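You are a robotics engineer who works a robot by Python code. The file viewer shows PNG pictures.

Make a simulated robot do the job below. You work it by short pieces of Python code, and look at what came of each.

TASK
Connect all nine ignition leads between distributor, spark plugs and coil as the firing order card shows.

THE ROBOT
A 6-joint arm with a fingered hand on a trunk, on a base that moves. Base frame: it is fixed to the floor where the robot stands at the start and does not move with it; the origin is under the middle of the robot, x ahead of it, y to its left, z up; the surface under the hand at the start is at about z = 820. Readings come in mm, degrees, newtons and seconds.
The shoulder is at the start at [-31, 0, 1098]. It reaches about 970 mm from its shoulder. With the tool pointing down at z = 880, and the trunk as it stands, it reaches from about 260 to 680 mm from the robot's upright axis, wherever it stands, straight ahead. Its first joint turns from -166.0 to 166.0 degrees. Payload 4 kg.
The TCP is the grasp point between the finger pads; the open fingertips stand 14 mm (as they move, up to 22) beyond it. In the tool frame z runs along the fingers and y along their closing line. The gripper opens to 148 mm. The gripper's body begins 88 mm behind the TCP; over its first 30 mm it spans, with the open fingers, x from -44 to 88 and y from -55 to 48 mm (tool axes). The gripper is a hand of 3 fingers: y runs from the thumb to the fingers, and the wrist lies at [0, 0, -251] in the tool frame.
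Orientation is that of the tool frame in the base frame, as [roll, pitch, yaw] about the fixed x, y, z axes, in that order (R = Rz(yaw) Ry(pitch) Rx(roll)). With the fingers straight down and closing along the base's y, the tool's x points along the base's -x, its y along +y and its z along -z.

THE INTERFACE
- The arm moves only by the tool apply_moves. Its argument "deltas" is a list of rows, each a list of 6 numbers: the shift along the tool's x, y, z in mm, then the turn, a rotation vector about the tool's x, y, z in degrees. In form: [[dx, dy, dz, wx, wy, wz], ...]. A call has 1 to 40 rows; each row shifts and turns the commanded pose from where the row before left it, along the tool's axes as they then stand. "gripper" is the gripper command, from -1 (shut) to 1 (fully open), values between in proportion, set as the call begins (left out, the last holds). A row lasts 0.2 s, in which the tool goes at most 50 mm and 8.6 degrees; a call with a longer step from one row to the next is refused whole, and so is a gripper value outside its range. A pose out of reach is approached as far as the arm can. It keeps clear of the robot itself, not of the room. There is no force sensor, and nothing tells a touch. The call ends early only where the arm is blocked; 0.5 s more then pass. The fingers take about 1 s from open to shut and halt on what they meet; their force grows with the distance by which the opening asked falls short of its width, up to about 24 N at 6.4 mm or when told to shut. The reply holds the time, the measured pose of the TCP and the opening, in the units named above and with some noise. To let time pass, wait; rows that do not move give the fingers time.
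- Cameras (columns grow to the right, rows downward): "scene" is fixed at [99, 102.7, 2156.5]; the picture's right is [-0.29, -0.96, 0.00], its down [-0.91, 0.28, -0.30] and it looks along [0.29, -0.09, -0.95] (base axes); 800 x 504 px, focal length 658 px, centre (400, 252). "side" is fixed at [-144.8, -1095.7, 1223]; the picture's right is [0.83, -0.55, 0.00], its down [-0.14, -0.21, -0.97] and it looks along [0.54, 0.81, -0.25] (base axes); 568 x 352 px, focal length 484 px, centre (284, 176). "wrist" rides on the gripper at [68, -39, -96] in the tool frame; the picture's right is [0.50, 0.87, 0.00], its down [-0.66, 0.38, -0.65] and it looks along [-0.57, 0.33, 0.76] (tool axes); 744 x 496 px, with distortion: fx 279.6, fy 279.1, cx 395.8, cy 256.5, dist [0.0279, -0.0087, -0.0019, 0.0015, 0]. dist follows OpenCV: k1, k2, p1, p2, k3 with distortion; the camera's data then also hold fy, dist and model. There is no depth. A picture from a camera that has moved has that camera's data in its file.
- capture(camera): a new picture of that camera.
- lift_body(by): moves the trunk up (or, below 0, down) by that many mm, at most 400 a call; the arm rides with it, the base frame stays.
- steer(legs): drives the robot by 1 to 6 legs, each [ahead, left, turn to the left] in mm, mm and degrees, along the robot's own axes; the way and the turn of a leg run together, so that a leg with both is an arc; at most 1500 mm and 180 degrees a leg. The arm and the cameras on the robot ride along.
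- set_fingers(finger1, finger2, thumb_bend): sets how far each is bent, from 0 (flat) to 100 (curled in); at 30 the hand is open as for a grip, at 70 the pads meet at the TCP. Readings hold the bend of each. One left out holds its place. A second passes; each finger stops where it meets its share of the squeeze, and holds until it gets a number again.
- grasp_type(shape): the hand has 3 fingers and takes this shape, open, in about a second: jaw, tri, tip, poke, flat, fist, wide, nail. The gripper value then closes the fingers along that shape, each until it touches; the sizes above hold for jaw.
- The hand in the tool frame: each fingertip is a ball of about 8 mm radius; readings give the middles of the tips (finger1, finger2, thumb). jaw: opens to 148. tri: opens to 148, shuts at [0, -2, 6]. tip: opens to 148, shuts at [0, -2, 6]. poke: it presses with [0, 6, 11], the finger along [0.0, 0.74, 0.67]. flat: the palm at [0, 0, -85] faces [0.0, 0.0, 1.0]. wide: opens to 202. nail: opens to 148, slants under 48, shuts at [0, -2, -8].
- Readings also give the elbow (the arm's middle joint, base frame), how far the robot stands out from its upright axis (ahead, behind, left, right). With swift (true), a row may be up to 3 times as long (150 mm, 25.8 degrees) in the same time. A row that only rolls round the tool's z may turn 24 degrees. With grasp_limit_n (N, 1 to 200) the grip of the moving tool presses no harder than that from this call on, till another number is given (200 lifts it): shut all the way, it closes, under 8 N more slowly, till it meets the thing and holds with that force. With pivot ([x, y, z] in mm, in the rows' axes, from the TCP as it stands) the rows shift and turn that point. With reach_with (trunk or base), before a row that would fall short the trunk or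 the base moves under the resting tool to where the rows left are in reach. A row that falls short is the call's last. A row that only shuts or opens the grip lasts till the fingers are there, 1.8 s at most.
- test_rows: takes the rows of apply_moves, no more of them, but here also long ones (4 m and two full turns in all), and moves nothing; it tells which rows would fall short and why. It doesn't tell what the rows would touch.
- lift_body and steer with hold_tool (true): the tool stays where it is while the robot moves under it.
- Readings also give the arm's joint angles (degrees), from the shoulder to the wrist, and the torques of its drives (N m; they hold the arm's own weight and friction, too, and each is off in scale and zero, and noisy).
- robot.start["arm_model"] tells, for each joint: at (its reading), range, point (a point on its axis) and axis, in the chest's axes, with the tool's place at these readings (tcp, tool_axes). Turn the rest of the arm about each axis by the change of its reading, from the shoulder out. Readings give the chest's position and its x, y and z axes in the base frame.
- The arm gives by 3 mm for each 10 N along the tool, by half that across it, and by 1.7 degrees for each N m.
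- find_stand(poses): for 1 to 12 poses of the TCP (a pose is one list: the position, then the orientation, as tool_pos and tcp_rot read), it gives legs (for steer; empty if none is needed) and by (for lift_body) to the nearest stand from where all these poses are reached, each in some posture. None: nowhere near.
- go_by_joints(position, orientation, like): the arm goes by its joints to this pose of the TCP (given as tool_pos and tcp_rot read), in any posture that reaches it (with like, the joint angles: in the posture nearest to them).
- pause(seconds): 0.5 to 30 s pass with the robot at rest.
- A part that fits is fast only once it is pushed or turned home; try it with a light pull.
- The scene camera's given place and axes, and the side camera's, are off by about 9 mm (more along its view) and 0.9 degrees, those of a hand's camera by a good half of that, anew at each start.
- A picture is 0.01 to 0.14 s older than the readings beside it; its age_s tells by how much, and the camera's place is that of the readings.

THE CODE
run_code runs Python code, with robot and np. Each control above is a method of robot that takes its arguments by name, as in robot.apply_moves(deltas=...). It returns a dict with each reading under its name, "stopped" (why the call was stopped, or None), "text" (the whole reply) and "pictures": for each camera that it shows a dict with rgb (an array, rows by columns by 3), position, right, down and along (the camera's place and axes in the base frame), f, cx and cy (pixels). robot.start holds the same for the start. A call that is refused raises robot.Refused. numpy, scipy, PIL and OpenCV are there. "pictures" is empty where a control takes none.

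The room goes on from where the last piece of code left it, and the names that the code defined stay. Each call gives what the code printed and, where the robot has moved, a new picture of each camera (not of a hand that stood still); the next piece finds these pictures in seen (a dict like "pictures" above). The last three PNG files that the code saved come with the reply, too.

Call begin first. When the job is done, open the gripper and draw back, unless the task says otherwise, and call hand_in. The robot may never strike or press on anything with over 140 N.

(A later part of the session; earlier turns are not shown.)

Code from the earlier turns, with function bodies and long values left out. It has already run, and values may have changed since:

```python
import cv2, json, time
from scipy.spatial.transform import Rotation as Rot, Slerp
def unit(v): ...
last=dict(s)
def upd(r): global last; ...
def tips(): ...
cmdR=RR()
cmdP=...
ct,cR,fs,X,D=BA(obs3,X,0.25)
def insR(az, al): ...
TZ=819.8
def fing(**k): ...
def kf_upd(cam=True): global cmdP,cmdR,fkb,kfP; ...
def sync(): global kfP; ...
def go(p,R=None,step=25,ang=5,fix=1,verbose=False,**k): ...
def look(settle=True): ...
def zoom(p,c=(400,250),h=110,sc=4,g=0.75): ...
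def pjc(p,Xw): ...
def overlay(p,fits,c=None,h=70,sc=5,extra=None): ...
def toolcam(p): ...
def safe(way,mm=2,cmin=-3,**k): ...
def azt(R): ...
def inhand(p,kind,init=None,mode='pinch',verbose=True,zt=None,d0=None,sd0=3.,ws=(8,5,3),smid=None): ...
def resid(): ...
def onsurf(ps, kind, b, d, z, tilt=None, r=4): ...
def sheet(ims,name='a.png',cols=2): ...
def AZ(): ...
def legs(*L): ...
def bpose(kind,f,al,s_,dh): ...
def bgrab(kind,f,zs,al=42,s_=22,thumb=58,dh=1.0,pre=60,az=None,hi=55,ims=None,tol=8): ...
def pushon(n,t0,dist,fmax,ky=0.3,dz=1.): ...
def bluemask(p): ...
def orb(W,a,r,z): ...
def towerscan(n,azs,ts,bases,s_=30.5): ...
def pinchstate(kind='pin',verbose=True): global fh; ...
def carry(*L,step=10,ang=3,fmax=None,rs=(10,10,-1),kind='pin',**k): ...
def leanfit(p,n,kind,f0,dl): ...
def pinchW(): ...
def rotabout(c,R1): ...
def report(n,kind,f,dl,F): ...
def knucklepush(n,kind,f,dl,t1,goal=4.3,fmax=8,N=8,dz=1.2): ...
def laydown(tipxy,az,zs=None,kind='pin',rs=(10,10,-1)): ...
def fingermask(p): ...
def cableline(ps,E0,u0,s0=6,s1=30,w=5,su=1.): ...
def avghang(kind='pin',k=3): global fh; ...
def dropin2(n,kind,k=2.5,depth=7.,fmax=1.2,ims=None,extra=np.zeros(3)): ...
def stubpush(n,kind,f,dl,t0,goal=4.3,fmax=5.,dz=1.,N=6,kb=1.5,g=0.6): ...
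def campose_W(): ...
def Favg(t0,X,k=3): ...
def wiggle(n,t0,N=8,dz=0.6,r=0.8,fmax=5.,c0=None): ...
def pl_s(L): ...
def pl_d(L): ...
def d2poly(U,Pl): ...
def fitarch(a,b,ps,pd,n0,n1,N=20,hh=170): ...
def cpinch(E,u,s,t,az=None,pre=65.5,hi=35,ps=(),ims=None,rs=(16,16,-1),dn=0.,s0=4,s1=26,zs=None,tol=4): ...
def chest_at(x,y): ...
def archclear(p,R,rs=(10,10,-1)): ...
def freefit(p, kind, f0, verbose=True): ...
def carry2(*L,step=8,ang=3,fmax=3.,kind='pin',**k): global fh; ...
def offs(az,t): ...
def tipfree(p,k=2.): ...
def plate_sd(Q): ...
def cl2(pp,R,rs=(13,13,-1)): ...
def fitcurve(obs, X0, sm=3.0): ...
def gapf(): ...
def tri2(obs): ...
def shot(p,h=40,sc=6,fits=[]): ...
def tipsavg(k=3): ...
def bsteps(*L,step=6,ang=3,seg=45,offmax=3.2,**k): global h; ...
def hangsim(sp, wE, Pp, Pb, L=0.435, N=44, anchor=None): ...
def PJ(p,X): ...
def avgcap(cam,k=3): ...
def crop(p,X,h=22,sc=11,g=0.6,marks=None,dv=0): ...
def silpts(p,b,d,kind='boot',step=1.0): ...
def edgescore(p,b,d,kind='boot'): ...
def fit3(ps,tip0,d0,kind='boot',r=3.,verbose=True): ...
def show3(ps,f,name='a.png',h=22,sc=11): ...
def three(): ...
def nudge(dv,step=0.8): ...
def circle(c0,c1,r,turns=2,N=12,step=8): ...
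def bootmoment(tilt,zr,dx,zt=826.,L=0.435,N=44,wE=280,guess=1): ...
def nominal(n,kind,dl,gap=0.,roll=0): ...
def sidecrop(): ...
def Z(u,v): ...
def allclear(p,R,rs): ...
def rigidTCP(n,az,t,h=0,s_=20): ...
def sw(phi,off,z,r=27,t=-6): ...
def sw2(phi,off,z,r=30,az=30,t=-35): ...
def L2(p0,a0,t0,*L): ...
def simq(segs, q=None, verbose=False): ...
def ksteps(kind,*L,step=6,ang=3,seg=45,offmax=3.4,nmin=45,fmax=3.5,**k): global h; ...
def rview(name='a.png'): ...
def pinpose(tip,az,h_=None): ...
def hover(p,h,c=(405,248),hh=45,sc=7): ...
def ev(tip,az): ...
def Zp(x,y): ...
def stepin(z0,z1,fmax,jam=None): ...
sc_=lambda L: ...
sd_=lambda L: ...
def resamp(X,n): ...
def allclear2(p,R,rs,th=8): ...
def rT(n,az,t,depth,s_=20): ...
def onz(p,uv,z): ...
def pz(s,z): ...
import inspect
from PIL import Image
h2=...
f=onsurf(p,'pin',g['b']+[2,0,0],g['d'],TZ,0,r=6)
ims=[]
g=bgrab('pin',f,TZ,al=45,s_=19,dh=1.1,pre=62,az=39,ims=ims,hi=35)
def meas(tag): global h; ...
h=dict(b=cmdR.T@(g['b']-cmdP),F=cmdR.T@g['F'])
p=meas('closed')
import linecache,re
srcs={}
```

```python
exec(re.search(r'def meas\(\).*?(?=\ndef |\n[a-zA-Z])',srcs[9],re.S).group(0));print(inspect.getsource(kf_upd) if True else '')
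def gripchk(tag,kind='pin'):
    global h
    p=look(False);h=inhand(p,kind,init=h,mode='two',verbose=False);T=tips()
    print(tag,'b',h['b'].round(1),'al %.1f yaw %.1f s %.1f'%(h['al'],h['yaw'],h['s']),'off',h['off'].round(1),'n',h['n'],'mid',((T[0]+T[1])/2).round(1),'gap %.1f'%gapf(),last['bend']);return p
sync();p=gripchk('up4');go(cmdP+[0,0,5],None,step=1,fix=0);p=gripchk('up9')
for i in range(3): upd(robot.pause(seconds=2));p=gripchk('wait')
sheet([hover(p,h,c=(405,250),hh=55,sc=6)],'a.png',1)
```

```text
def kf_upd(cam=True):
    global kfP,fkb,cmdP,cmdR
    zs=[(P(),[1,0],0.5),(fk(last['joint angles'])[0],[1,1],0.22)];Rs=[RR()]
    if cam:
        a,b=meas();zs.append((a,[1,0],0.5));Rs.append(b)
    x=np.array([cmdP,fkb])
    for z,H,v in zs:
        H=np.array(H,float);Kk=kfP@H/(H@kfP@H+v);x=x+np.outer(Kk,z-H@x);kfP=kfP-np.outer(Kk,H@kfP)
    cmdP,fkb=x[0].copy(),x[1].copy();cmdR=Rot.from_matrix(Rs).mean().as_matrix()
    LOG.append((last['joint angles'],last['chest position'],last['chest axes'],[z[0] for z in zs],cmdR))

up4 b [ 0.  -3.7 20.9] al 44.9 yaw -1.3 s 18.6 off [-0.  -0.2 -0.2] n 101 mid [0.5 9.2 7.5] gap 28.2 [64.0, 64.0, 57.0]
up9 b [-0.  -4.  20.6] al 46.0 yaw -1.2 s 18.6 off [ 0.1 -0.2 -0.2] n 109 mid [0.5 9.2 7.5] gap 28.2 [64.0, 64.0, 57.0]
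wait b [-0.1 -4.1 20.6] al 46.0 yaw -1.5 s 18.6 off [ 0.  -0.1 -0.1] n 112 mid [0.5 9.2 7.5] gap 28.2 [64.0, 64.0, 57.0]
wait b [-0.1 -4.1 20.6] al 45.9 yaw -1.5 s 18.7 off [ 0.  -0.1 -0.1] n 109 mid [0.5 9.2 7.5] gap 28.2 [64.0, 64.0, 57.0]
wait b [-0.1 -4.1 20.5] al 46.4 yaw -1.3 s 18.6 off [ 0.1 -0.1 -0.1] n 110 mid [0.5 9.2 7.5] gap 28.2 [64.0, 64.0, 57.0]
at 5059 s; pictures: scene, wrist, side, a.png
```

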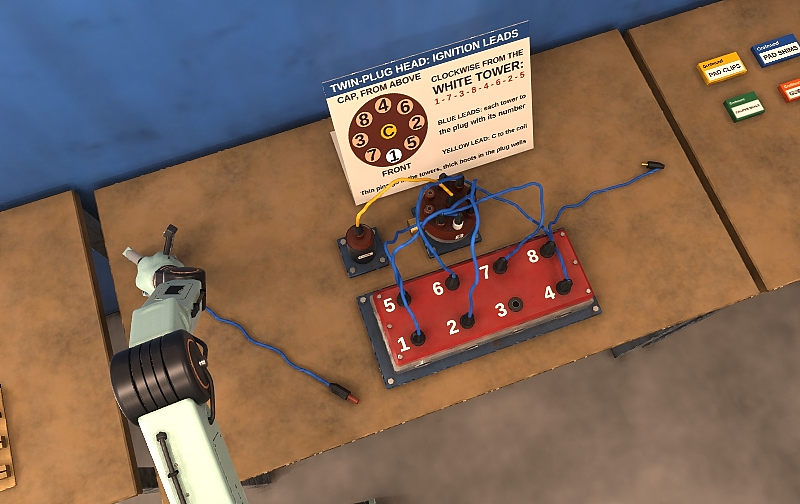

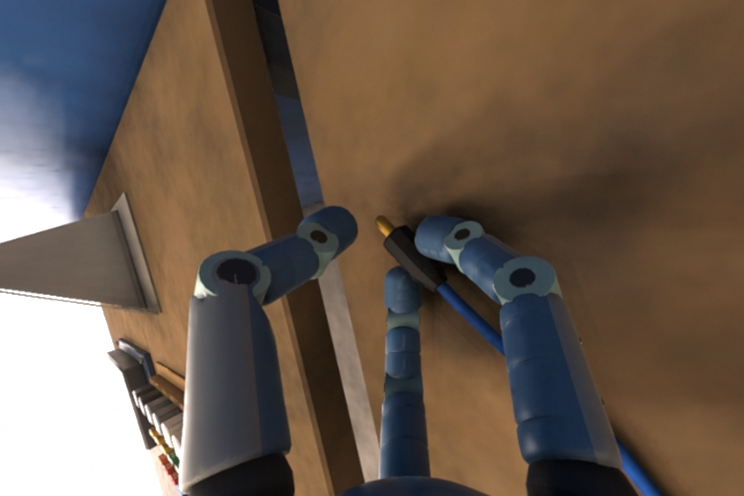

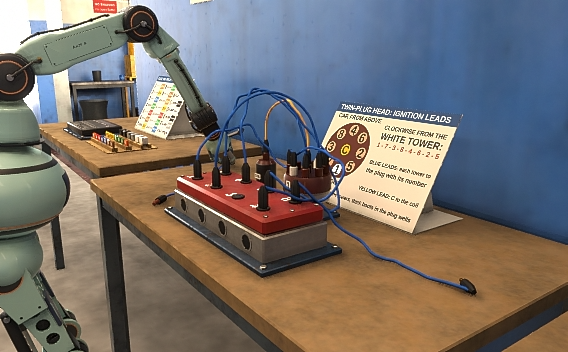

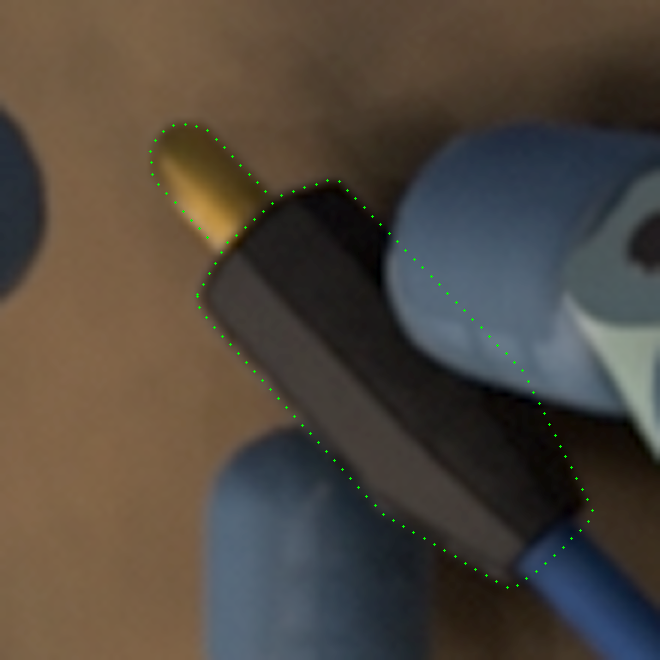

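```python
fing(thumb_bend=66.5);p=gripchk('thumb')
ok=ksteps('pin',((625,485,880),39,-45),((590,455,960),39,-42),step=4,seg=35,offmax=2.5);print(ok);p=gripchk('end')
```

```text
bend [64.0, 64.0, 65.0] tips [[14.5, 7.9, 8.0], [-13.6, 10.5, 7.0], [0.3, -15.8, 6.1]]
thumb b [ 0.  -4.1 20.5] al 46.5 yaw -1.0 s 18.6 off [ 0.1 -0.2 -0.2] n 92 mid [0.5 9.2 7.5] gap 28.2 [64.0, 64.0, 65.0]
{'q': [-3.0, 40.0, 0.0, 102.0, 93.0, 24.0, 57.0], 'margin': 45.1, 'err': 0.0, 'jump': 5.6, 'clear': [(41.9, 'table', 'finger'), (201.6, 'wall', 'cam'), (271.1, 'coil', 'wrist')]}
[632. 489. 864.] az 39 t -45 al 50 yaw -2 s 19.6 [ 1.2 -1.5 -1.7] n 98 gap 28.2 res 0.9
[625. 486. 881.] az 39 t -45 al 53 yaw -2 s 19.6 [ 1.3 -1.3 -1.7] n 100 gap 28.2 res 0.8
[613. 475. 906.] az 39 t -44 al 58 yaw -2 s 19.4 [ 1.3 -1.3 -2. ] n 103 gap 28.2 res 0.7
stop
False
end b [-1.3 -6.2 19.4] al 59.3 yaw -1.5 s 19.4 off [ 1.2 -1.2 -2. ] n 101 mid [0.5 9.2 7.5] gap 28.2 [64.0, 64.0, 65.0]
at 5067 s; pictures: scene, wrist, side
```

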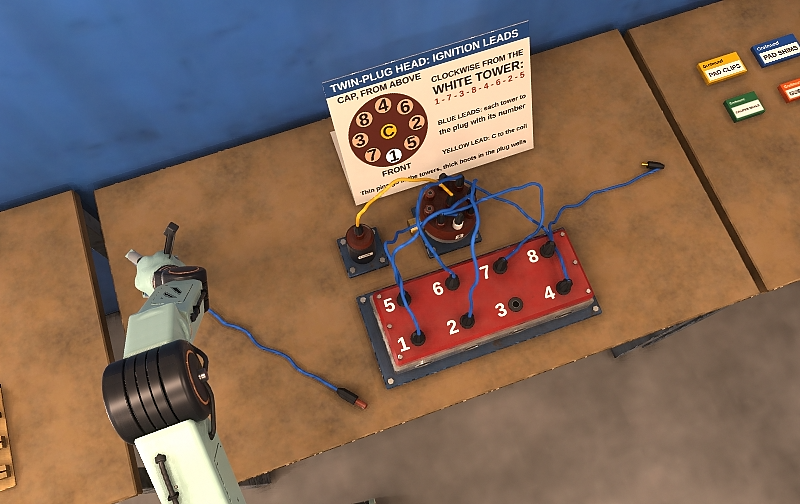

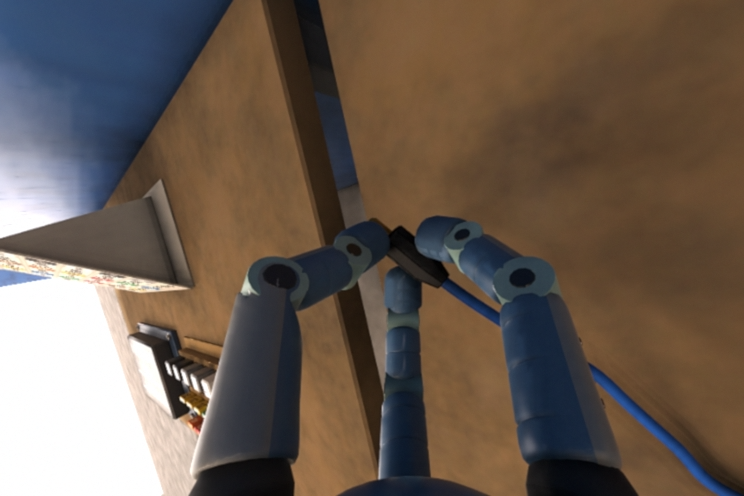

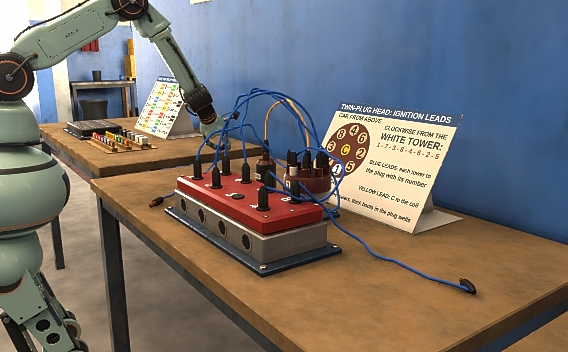

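```python
def offn(h):
    # offset of the plug's axis below the fingers' line, with the depth error taken out by the fingers' symmetry
    vr=unit(h['b']-ct);o=h['off'];vr=vr-h['d']*(vr@h['d']);o=o-vr*o[0]/vr[0];n=np.array([0,h['d'][2],-h['d'][1]]);return -float(o@unit(n))
print(offn(h))
p=look();q=toolcam(p);tail=h['b']-h['d']*36
im=hover(p,h,c=(450,280),hh=90,sc=5)
for a in (45,60,75,90):
    X=tail[None]+np.arange(0,50,5)[:,None]*np.array([0,np.sin(np.radians(a)),-np.cos(np.radians(a))])
    for u in pjc(q,X): cv2.circle(im,(int((u[0]-450+90.5)*5),int((u[1]-280+90.5)*5)),2,(255,255,0),-1)
sheet([im],'a.png',1)
```

```text
0.39467296370651794
at 5068 s; pictures: scene, wrist, side, a.png
```

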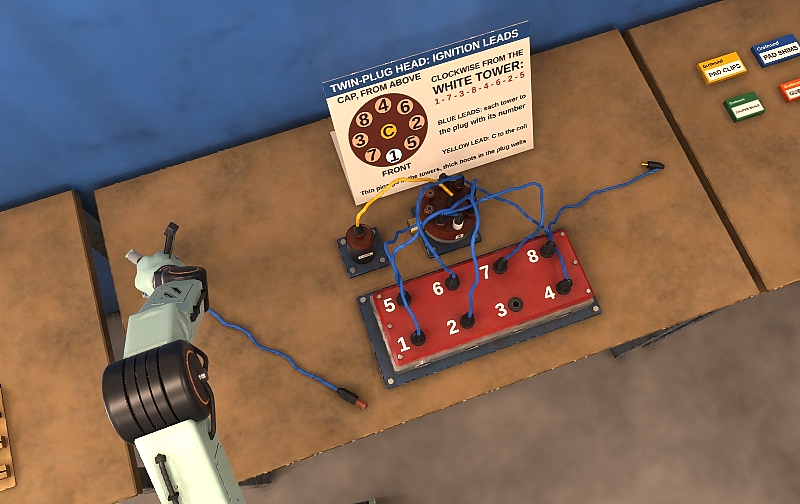

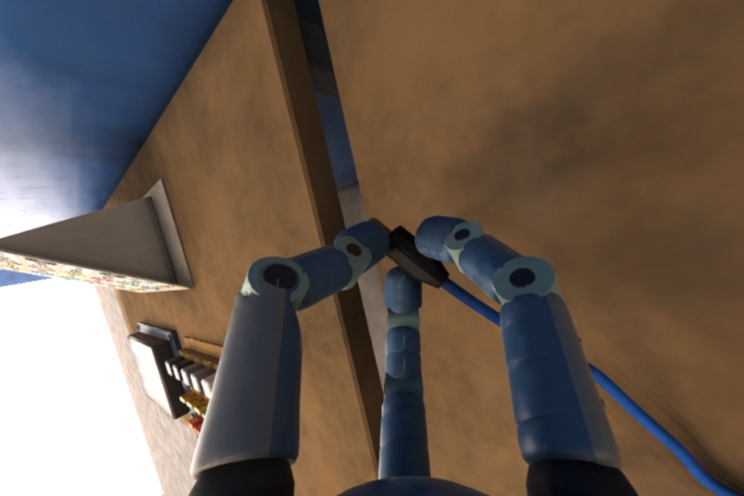

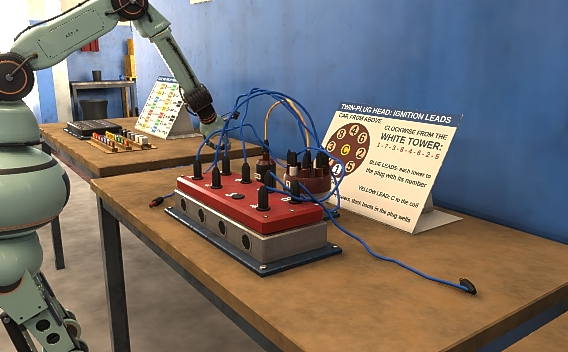

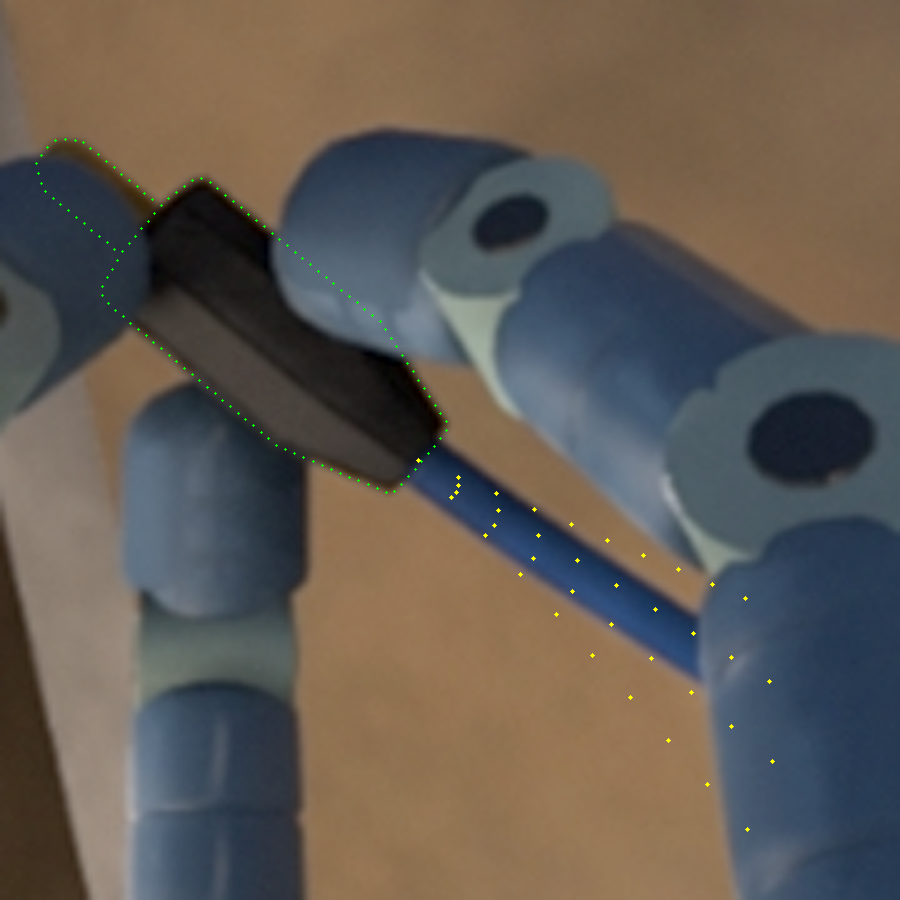

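```python
def gripchk(tag,kind='pin'):
    global h
    p=look(False);h=inhand(p,kind,init=h,mode='two',verbose=False);T=tips()
    print(tag,cmdP.round(0),'az %.0f t %.0f'%(AZ(),azt(cmdR)[1]),'al %.1f yaw %.1f s %.1f'%(h['al'],h['yaw'],h['s']),'offn %.1f'%offn(h),'n',h['n'],'gap %.1f'%gapf(),'th %.1f'%T[2][1]);return p
go((628,488,866),insR(39,-45),step=4,fix=0);p=gripchk('low')
fing(thumb_bend=68.3);upd(robot.pause(seconds=0.5));p=gripchk('thumb')
sheet([hover(p,h,c=(405,250),hh=55,sc=6)],'a.png',1)
```

```text
low [629. 488. 866.] az 39 t -45 al 54.4 yaw -2.4 s 19.0 offn 0.3 n 100 gap 28.2 th -15.8
bend [64.0, 64.0, 68.0] tips [[14.5, 7.9, 8.0], [-14.5, 10.3, 7.4], [0.3, -10.4, 5.7]]
thumb [629. 488. 866.] az 39 t -45 al 51.4 yaw -1.5 s 18.7 offn 1.6 n 97 gap 29.5 th -10.4
at 5072 s; pictures: scene, wrist, side, a.png
```

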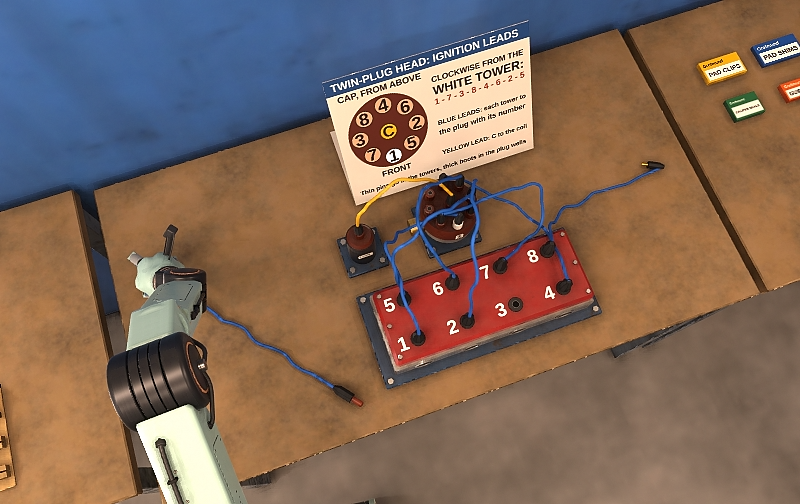

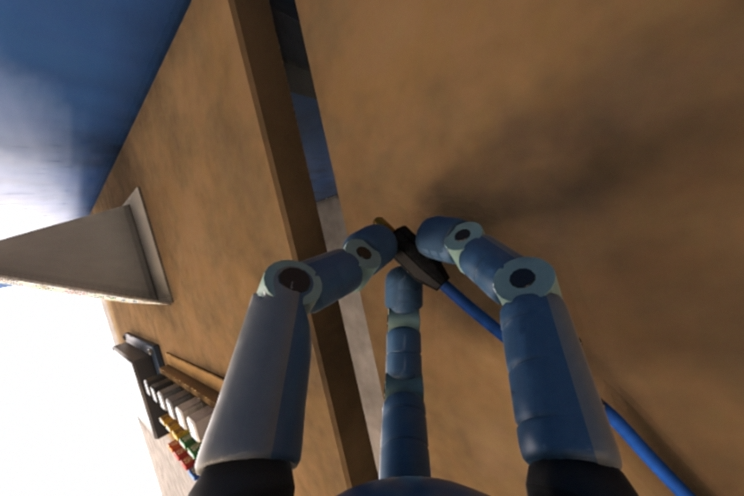

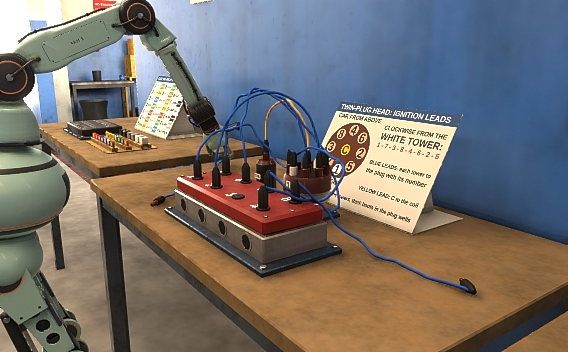

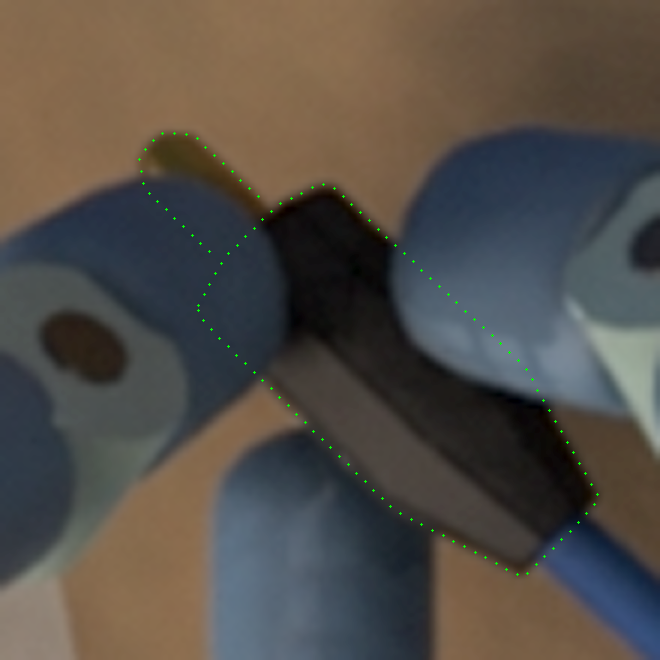

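```python
for i in range(4): upd(robot.pause(seconds=1.5));p=gripchk('wait')
```

```text
wait [629. 488. 866.] az 39 t -45 al 51.2 yaw -1.6 s 18.8 offn 1.7 n 98 gap 29.5 th -10.4
wait [629. 488. 866.] az 39 t -45 al 51.3 yaw -1.6 s 18.8 offn 1.7 n 96 gap 29.5 th -10.4
wait [629. 488. 866.] az 39 t -45 al 51.2 yaw -1.7 s 18.8 offn 1.7 n 99 gap 29.5 th -10.4
wait [629. 488. 866.] az 39 t -45 al 51.3 yaw -1.5 s 18.7 offn 1.5 n 98 gap 29.5 th -10.4
at 5078 s; pictures: scene, wrist, side
```

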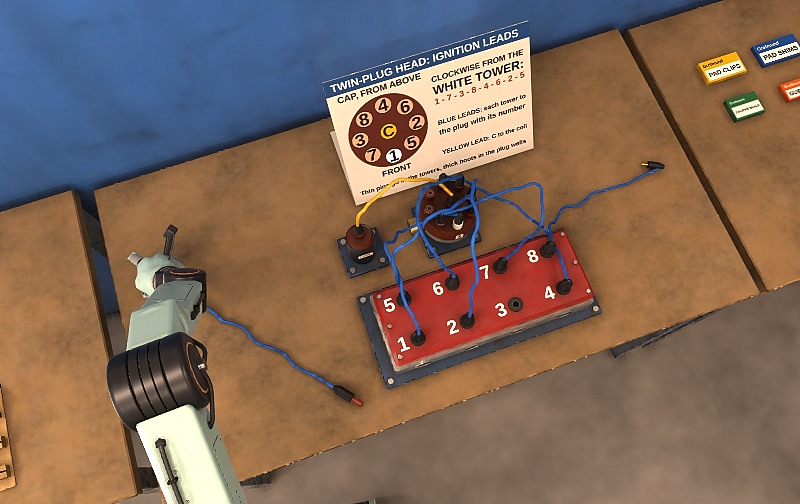

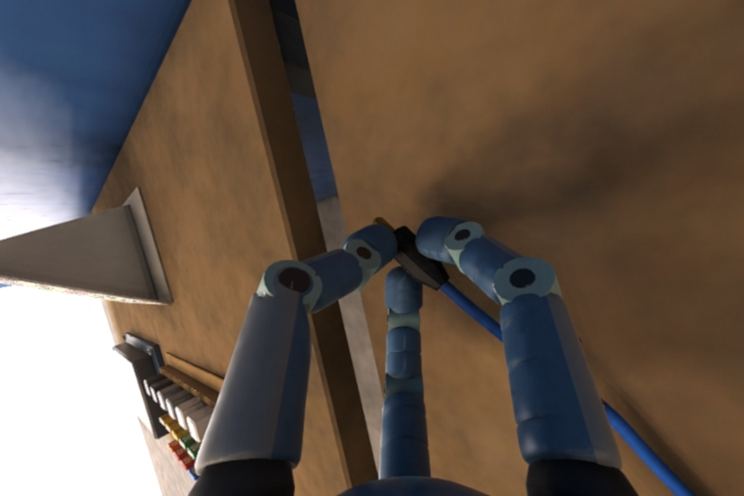

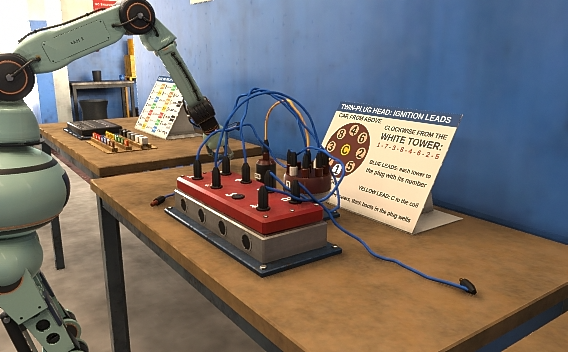

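```python
def psteps(*L,kind='pin',step=5,ang=3,seg=45,offmax=2.6,nmin=55,fmax=3.5,rs=(16,16,11),**k):
    way=legs(*L);print(safe(way,rs=rs,**k))
    for p1,R1 in way:
        p0,R0=cmdP.copy(),cmdR.copy();w=Rot.from_matrix(R1@R0.T).as_rotvec();N=max(1,int(np.ceil(max(np.linalg.norm(p1-p0)/seg,np.degrees(np.linalg.norm(w))/16))))
        for i in range(1,N+1):
            go(p0+(p1-p0)*i/N,Rot.from_rotvec(w*i/N).as_matrix()@R0,step=step,ang=ang,fix=0);r=resid();gripchk('res %.1f'%r,kind)
            if h['n']<nmin or offn(h)>offmax or r>fmax: print('stop');return False
    return True
W=[((615,470,940),39,-45),((580,438,1020),39,-45),((529,395,1130),39,-45),((450,325,1230),42,-45),((410,290,1300),45,-45),((400,280,1360),45,-45)]
print(simq([((-47,334),W)]))
ok=psteps(*W[:4],seg=60)
```

```text
[(33, 8, [29.0, -6.0, 0.0, 99.0, 47.0, 75.0, 95.0])]
{'q': [18.0, 1.0, 0.0, 113.0, 55.0, 51.0, 87.0], 'margin': 33.2, 'err': 0.0, 'jump': 3.7, 'clear': [(53.1, 'table', 'finger'), (202.3, 'wall', 'cam'), (272.8, 'plug K', 'wrist')]}
res 0.8 [621. 478. 903.] az 39 t -45 al 51.8 yaw -1.8 s 18.9 offn 1.6 n 96 gap 29.5 th -10.4
res 0.7 [615. 472. 939.] az 39 t -45 al 51.4 yaw -2.2 s 19.0 offn 1.7 n 95 gap 29.5 th -10.4
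res 0.7 [598. 455. 982.] az 39 t -45 al 52.9 yaw -1.4 s 18.6 offn 1.5 n 91 gap 29.5 th -10.4
res 0.8 [ 581.  438. 1020.] az 39 t -45 al 41.6 yaw -7.5 s 19.5 offn 2.1 n 74 gap 29.5 th -10.4
res 0.8 [ 562.  423. 1056.] az 39 t -45 al 53.9 yaw -1.5 s 19.1 offn 2.5 n 85 gap 29.5 th -10.4
res 0.7 [ 546.  409. 1095.] az 39 t -45 al 57.5 yaw -2.3 s 19.2 offn 3.3 n 86 gap 29.5 th -10.4
stop
at 5094 s; pictures: scene, wrist, side
```

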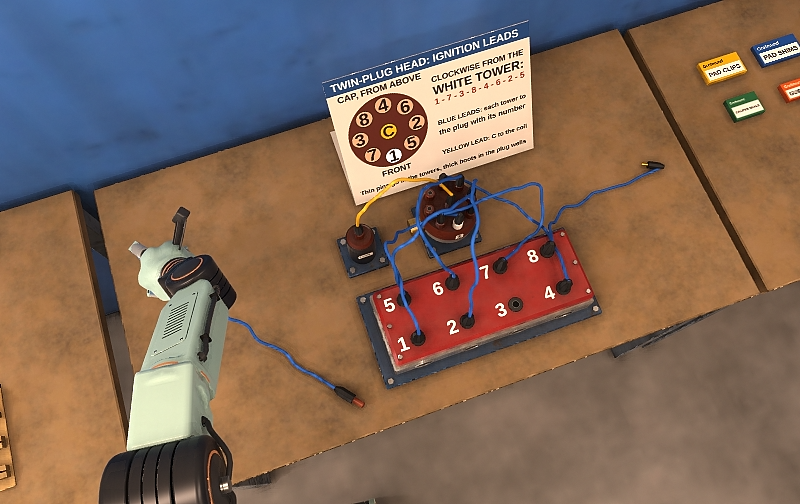

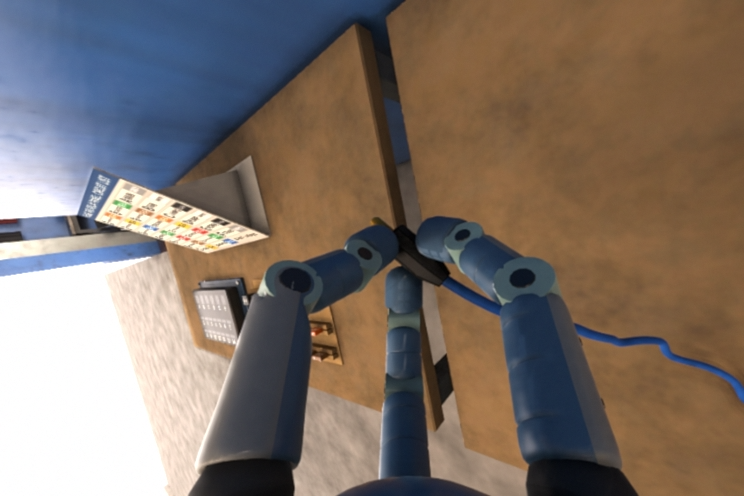

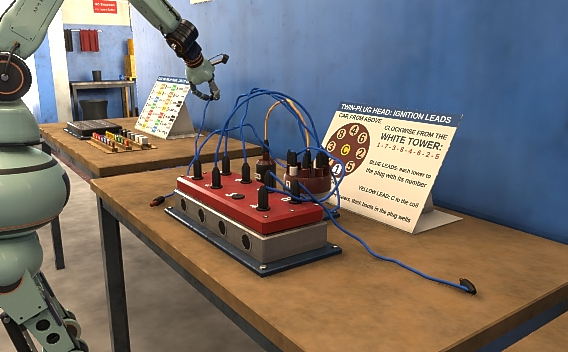

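```python
pw_stiff=look(False)
go((575,435,1020),insR(39,-55),step=8,ang=3,fix=0);gripchk('a')
go((605,460,930),insR(39,-52),step=8,ang=3,fix=0);gripchk('b')
go((615,470,860),insR(39,-46),step=8,ang=3,fix=0);p=gripchk('c')
sheet([zoom(pw_stiff,(520,300),150,3),hover(p,h,c=(405,250),hh=75,sc=6)],'a.png',2)
```

```text
a [ 576.  434. 1019.] az 39 t -55 al 47.5 yaw -3.9 s 13.7 offn 7.0 n 30 gap 27.3 th -11.4
b [604. 462. 930.] az 39 t -52 al 41.9 yaw -3.4 s 14.9 offn 8.2 n 31 gap 27.3 th -11.4
c [614. 469. 860.] az 39 t -46 al 32.8 yaw -1.7 s 13.5 offn 9.4 n 30 gap 27.3 th -11.4
at 5105 s; pictures: scene, wrist, side, a.png
```

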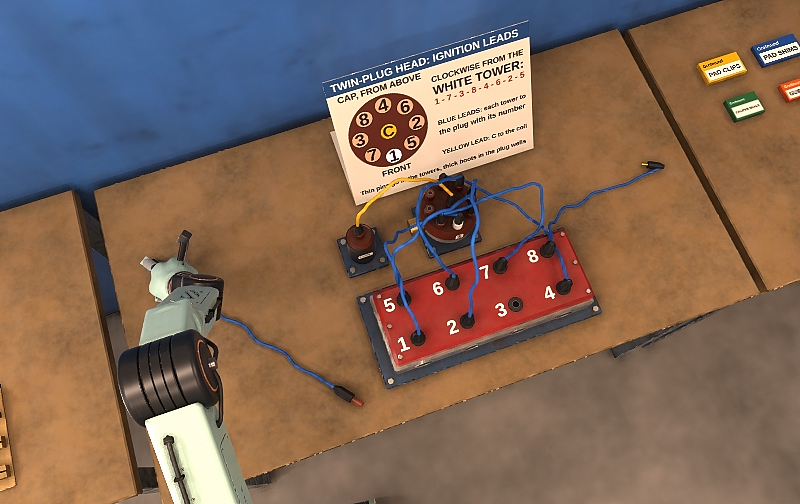

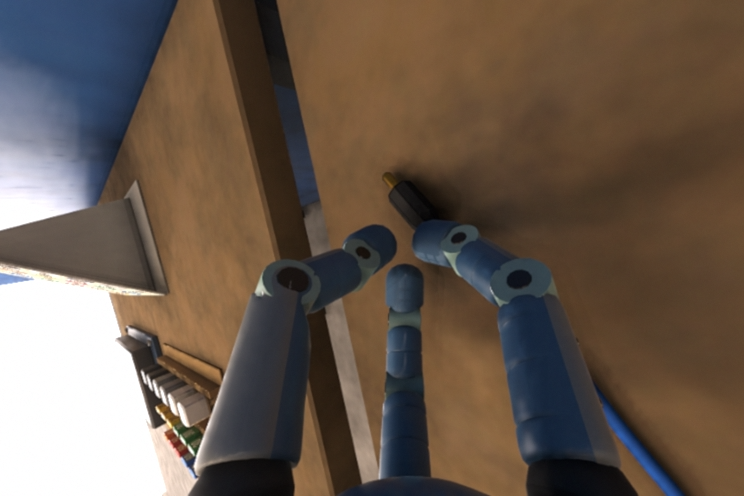

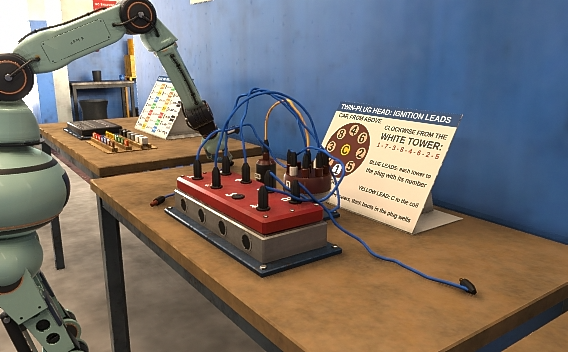

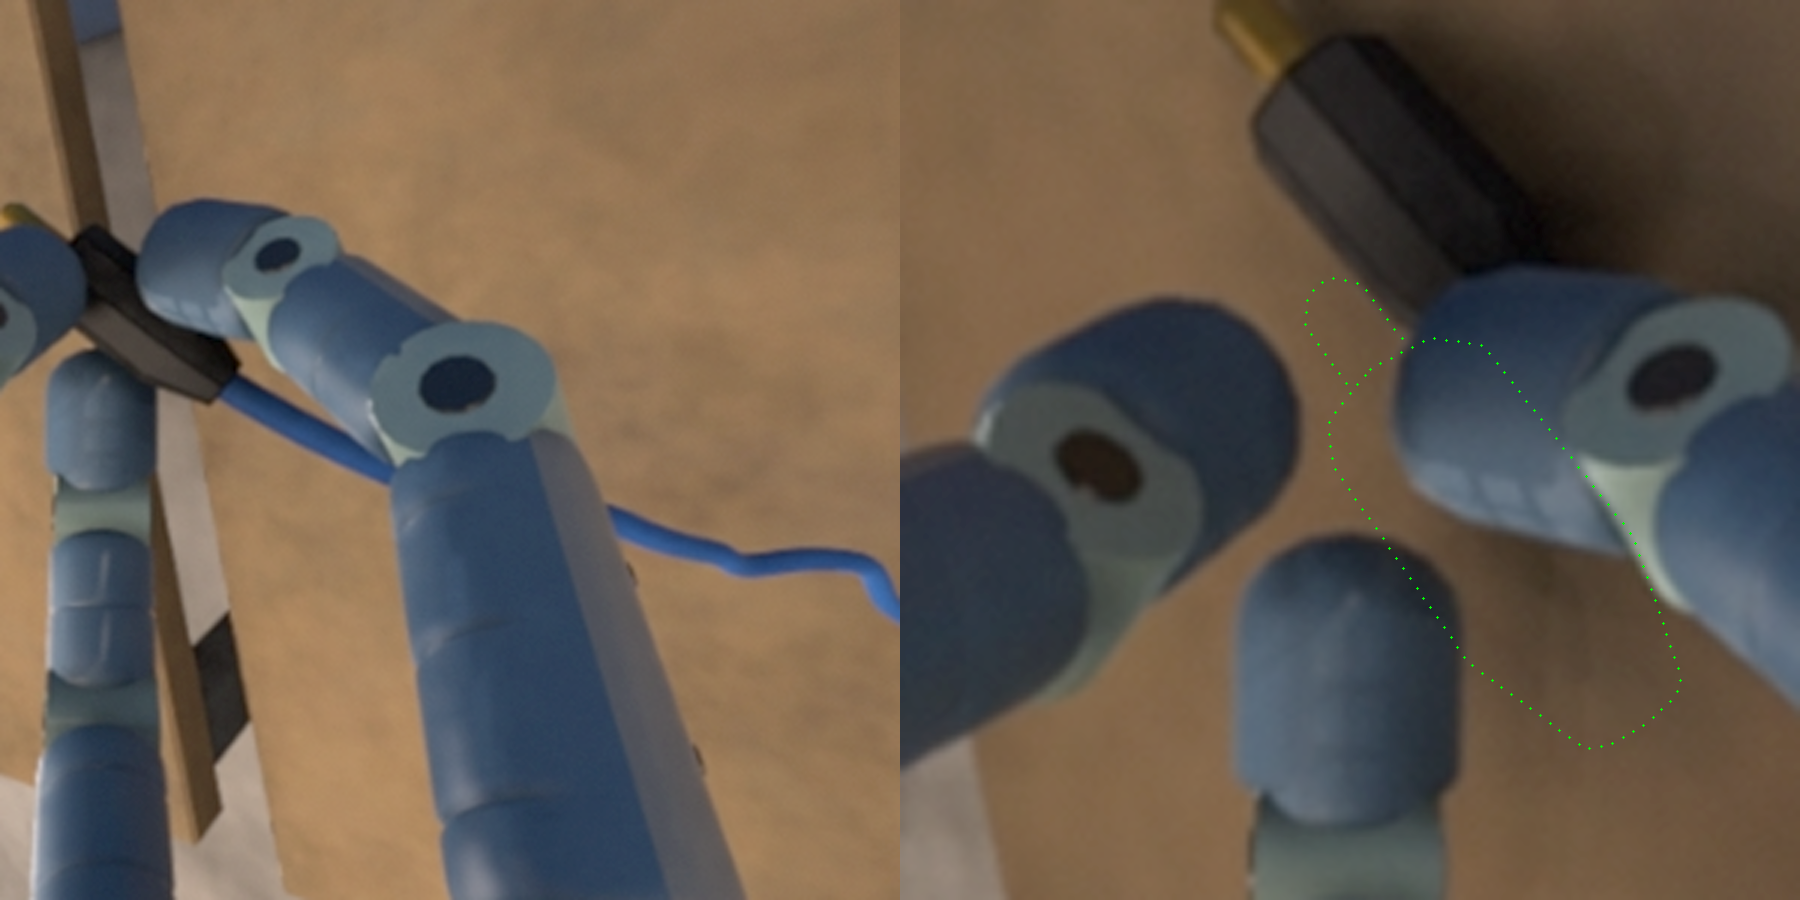

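```python
fing(finger1=60,finger2=60,thumb_bend=58);go(cmdP+[0,0,40],None,step=6,fix=0)
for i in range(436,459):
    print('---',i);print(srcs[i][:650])
```

```text
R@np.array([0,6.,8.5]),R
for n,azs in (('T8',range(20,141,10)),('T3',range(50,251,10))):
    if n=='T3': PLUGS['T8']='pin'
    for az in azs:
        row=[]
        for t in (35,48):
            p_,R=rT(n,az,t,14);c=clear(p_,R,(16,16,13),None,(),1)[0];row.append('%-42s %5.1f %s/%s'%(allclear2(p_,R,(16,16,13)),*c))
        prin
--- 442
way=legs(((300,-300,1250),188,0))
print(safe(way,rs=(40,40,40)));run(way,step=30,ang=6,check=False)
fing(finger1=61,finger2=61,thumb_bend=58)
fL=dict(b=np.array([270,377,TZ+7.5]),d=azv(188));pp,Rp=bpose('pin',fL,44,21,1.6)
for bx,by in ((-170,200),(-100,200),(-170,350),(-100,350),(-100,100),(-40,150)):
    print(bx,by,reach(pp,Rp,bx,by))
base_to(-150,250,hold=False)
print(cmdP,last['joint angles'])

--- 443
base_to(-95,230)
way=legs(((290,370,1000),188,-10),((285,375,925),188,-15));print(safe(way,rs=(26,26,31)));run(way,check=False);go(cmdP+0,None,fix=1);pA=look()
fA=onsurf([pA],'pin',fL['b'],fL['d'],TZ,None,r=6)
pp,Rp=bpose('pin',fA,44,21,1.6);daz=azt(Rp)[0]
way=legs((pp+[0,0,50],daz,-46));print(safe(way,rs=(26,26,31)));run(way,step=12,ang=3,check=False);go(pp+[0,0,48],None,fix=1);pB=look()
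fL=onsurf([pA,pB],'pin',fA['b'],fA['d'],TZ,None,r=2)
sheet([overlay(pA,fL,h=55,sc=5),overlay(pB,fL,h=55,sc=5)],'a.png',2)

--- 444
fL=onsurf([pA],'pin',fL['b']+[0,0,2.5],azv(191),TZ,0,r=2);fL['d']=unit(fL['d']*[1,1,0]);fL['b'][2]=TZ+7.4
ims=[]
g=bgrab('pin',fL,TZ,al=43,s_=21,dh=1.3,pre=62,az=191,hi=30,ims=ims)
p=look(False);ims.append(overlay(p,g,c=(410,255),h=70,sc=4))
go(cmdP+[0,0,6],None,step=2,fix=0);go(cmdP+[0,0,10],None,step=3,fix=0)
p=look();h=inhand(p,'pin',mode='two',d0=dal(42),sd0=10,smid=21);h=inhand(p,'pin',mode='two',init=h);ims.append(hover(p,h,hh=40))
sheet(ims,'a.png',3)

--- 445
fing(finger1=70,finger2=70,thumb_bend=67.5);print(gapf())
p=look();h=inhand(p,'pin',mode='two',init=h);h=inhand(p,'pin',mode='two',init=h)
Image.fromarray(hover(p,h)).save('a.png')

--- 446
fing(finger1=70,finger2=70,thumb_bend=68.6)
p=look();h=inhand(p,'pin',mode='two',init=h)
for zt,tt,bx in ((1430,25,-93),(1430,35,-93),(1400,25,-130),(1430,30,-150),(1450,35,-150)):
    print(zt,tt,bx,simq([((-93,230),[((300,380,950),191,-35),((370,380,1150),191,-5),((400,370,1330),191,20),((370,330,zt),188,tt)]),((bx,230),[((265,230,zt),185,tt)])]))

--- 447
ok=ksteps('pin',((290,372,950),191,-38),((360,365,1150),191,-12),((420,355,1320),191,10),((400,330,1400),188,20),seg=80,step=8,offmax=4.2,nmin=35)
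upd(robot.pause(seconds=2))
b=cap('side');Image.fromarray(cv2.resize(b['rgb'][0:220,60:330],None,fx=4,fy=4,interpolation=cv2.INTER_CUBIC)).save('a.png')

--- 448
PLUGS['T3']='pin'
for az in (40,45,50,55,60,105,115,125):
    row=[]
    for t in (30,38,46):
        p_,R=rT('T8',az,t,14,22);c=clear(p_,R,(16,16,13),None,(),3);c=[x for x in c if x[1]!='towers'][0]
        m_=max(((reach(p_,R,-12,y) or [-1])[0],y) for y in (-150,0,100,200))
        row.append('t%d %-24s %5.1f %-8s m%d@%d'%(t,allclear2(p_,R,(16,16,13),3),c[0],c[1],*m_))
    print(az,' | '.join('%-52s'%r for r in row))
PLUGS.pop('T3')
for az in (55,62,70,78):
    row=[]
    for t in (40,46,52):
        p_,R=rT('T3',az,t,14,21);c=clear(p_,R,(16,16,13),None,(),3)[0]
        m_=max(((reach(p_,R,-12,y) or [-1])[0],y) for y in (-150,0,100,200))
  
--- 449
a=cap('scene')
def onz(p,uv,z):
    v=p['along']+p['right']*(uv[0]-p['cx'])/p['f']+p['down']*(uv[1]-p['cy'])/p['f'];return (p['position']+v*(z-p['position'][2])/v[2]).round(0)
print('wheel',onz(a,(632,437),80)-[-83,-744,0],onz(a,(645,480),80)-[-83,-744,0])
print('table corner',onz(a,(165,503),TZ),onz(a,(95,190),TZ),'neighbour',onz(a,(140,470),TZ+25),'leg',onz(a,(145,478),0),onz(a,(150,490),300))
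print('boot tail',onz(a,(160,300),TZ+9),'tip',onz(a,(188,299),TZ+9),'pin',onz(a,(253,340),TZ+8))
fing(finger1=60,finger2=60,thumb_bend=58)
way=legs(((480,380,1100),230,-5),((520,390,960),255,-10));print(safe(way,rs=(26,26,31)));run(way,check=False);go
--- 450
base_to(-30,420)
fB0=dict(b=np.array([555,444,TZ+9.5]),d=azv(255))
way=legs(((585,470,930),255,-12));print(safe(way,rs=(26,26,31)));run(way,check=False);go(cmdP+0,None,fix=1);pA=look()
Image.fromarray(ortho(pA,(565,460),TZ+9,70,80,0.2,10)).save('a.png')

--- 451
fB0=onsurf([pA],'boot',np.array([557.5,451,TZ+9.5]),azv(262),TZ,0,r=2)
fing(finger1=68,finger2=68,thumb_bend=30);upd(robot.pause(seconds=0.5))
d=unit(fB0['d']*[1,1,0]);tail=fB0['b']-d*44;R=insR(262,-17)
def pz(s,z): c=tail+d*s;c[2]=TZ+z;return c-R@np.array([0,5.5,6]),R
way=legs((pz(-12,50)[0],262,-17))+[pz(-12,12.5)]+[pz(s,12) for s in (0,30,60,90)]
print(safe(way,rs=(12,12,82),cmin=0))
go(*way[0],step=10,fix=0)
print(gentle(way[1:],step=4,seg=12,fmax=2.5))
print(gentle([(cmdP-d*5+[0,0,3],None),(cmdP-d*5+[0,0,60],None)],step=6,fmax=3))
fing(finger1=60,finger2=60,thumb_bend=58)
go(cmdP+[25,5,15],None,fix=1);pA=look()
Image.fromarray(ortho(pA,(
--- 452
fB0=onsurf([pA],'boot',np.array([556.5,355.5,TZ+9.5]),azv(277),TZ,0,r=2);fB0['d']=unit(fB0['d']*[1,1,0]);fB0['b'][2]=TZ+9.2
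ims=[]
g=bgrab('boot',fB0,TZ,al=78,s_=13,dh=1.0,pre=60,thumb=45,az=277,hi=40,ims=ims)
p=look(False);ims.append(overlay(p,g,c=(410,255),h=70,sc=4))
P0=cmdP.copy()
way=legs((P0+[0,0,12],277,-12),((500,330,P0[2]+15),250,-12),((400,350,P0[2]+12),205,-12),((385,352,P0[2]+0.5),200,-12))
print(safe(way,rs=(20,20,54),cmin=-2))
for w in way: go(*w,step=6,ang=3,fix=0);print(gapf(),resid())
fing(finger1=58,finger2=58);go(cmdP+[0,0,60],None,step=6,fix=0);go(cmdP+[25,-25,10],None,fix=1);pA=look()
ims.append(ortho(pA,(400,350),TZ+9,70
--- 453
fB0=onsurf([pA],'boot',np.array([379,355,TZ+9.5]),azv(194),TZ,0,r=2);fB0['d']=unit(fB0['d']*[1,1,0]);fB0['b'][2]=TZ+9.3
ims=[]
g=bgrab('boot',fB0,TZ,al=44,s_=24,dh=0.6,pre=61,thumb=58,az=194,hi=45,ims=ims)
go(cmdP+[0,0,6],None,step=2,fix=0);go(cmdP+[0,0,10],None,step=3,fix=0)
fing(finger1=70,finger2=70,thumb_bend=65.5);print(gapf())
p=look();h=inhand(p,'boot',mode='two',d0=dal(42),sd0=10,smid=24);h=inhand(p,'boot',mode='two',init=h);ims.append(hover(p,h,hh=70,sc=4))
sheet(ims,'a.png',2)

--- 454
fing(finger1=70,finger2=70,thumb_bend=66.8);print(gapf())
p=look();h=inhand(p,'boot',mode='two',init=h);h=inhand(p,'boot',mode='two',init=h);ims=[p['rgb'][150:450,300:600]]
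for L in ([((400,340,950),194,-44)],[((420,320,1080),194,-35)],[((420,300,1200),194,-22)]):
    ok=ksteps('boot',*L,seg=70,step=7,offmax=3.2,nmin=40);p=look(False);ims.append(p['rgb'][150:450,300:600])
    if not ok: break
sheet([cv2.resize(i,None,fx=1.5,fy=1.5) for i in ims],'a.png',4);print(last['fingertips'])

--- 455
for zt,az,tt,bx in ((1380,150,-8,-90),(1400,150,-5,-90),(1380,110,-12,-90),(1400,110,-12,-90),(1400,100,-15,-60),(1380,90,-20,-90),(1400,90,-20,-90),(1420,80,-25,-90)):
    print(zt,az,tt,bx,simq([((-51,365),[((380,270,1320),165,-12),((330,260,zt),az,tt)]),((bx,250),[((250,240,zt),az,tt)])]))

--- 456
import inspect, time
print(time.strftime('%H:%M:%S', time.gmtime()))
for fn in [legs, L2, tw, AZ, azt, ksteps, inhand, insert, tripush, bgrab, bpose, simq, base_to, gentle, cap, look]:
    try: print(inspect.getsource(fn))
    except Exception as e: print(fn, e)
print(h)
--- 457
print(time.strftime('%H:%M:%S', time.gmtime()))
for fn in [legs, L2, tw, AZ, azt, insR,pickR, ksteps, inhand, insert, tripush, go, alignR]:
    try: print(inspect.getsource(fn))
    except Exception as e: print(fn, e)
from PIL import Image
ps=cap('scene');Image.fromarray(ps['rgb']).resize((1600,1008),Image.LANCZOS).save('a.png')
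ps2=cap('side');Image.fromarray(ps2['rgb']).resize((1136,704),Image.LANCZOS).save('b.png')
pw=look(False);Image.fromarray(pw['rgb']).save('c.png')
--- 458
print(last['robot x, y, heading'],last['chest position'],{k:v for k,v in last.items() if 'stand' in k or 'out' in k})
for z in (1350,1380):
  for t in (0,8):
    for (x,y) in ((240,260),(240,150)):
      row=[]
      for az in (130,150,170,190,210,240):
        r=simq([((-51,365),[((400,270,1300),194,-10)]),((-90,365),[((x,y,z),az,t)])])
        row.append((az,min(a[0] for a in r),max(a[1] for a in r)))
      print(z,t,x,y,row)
at 5108 s; pictures: scene, wrist, side
```

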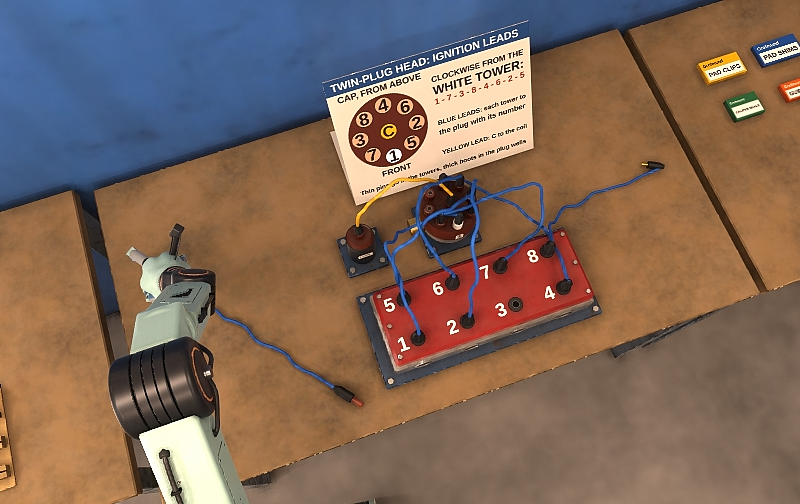

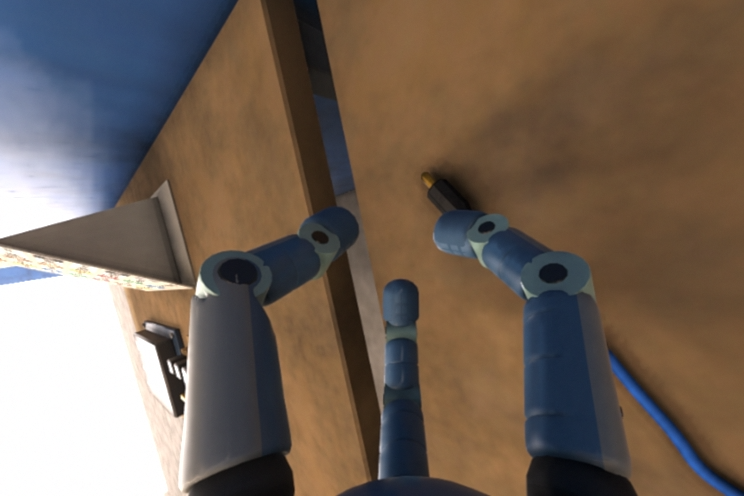

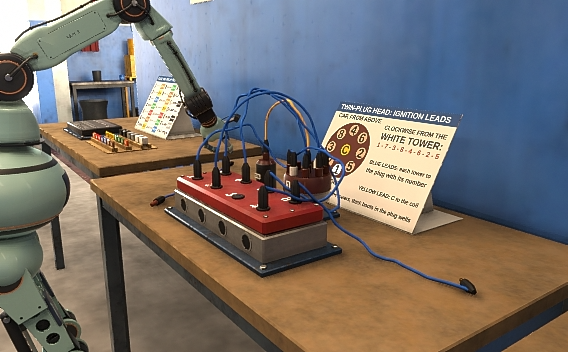

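```python
p=look();f=onsurf(p,'pin',g['b']+[-3,3,0],g['d'],TZ,0,r=7);Image.fromarray(overlay(p,f,c=tuple(np.round(PJ(p,f['b']-f['d']*10)[0]).astype(int)),h=60,sc=5)).save('a.png')
```

```text
fit [652.32 490.4  827.18] [ 0.69  0.73 -0.01] az 46.6 tilt -0.5 roll 20 50 120 0.27
at 5108 s; pictures: scene, wrist, side, a.png
```

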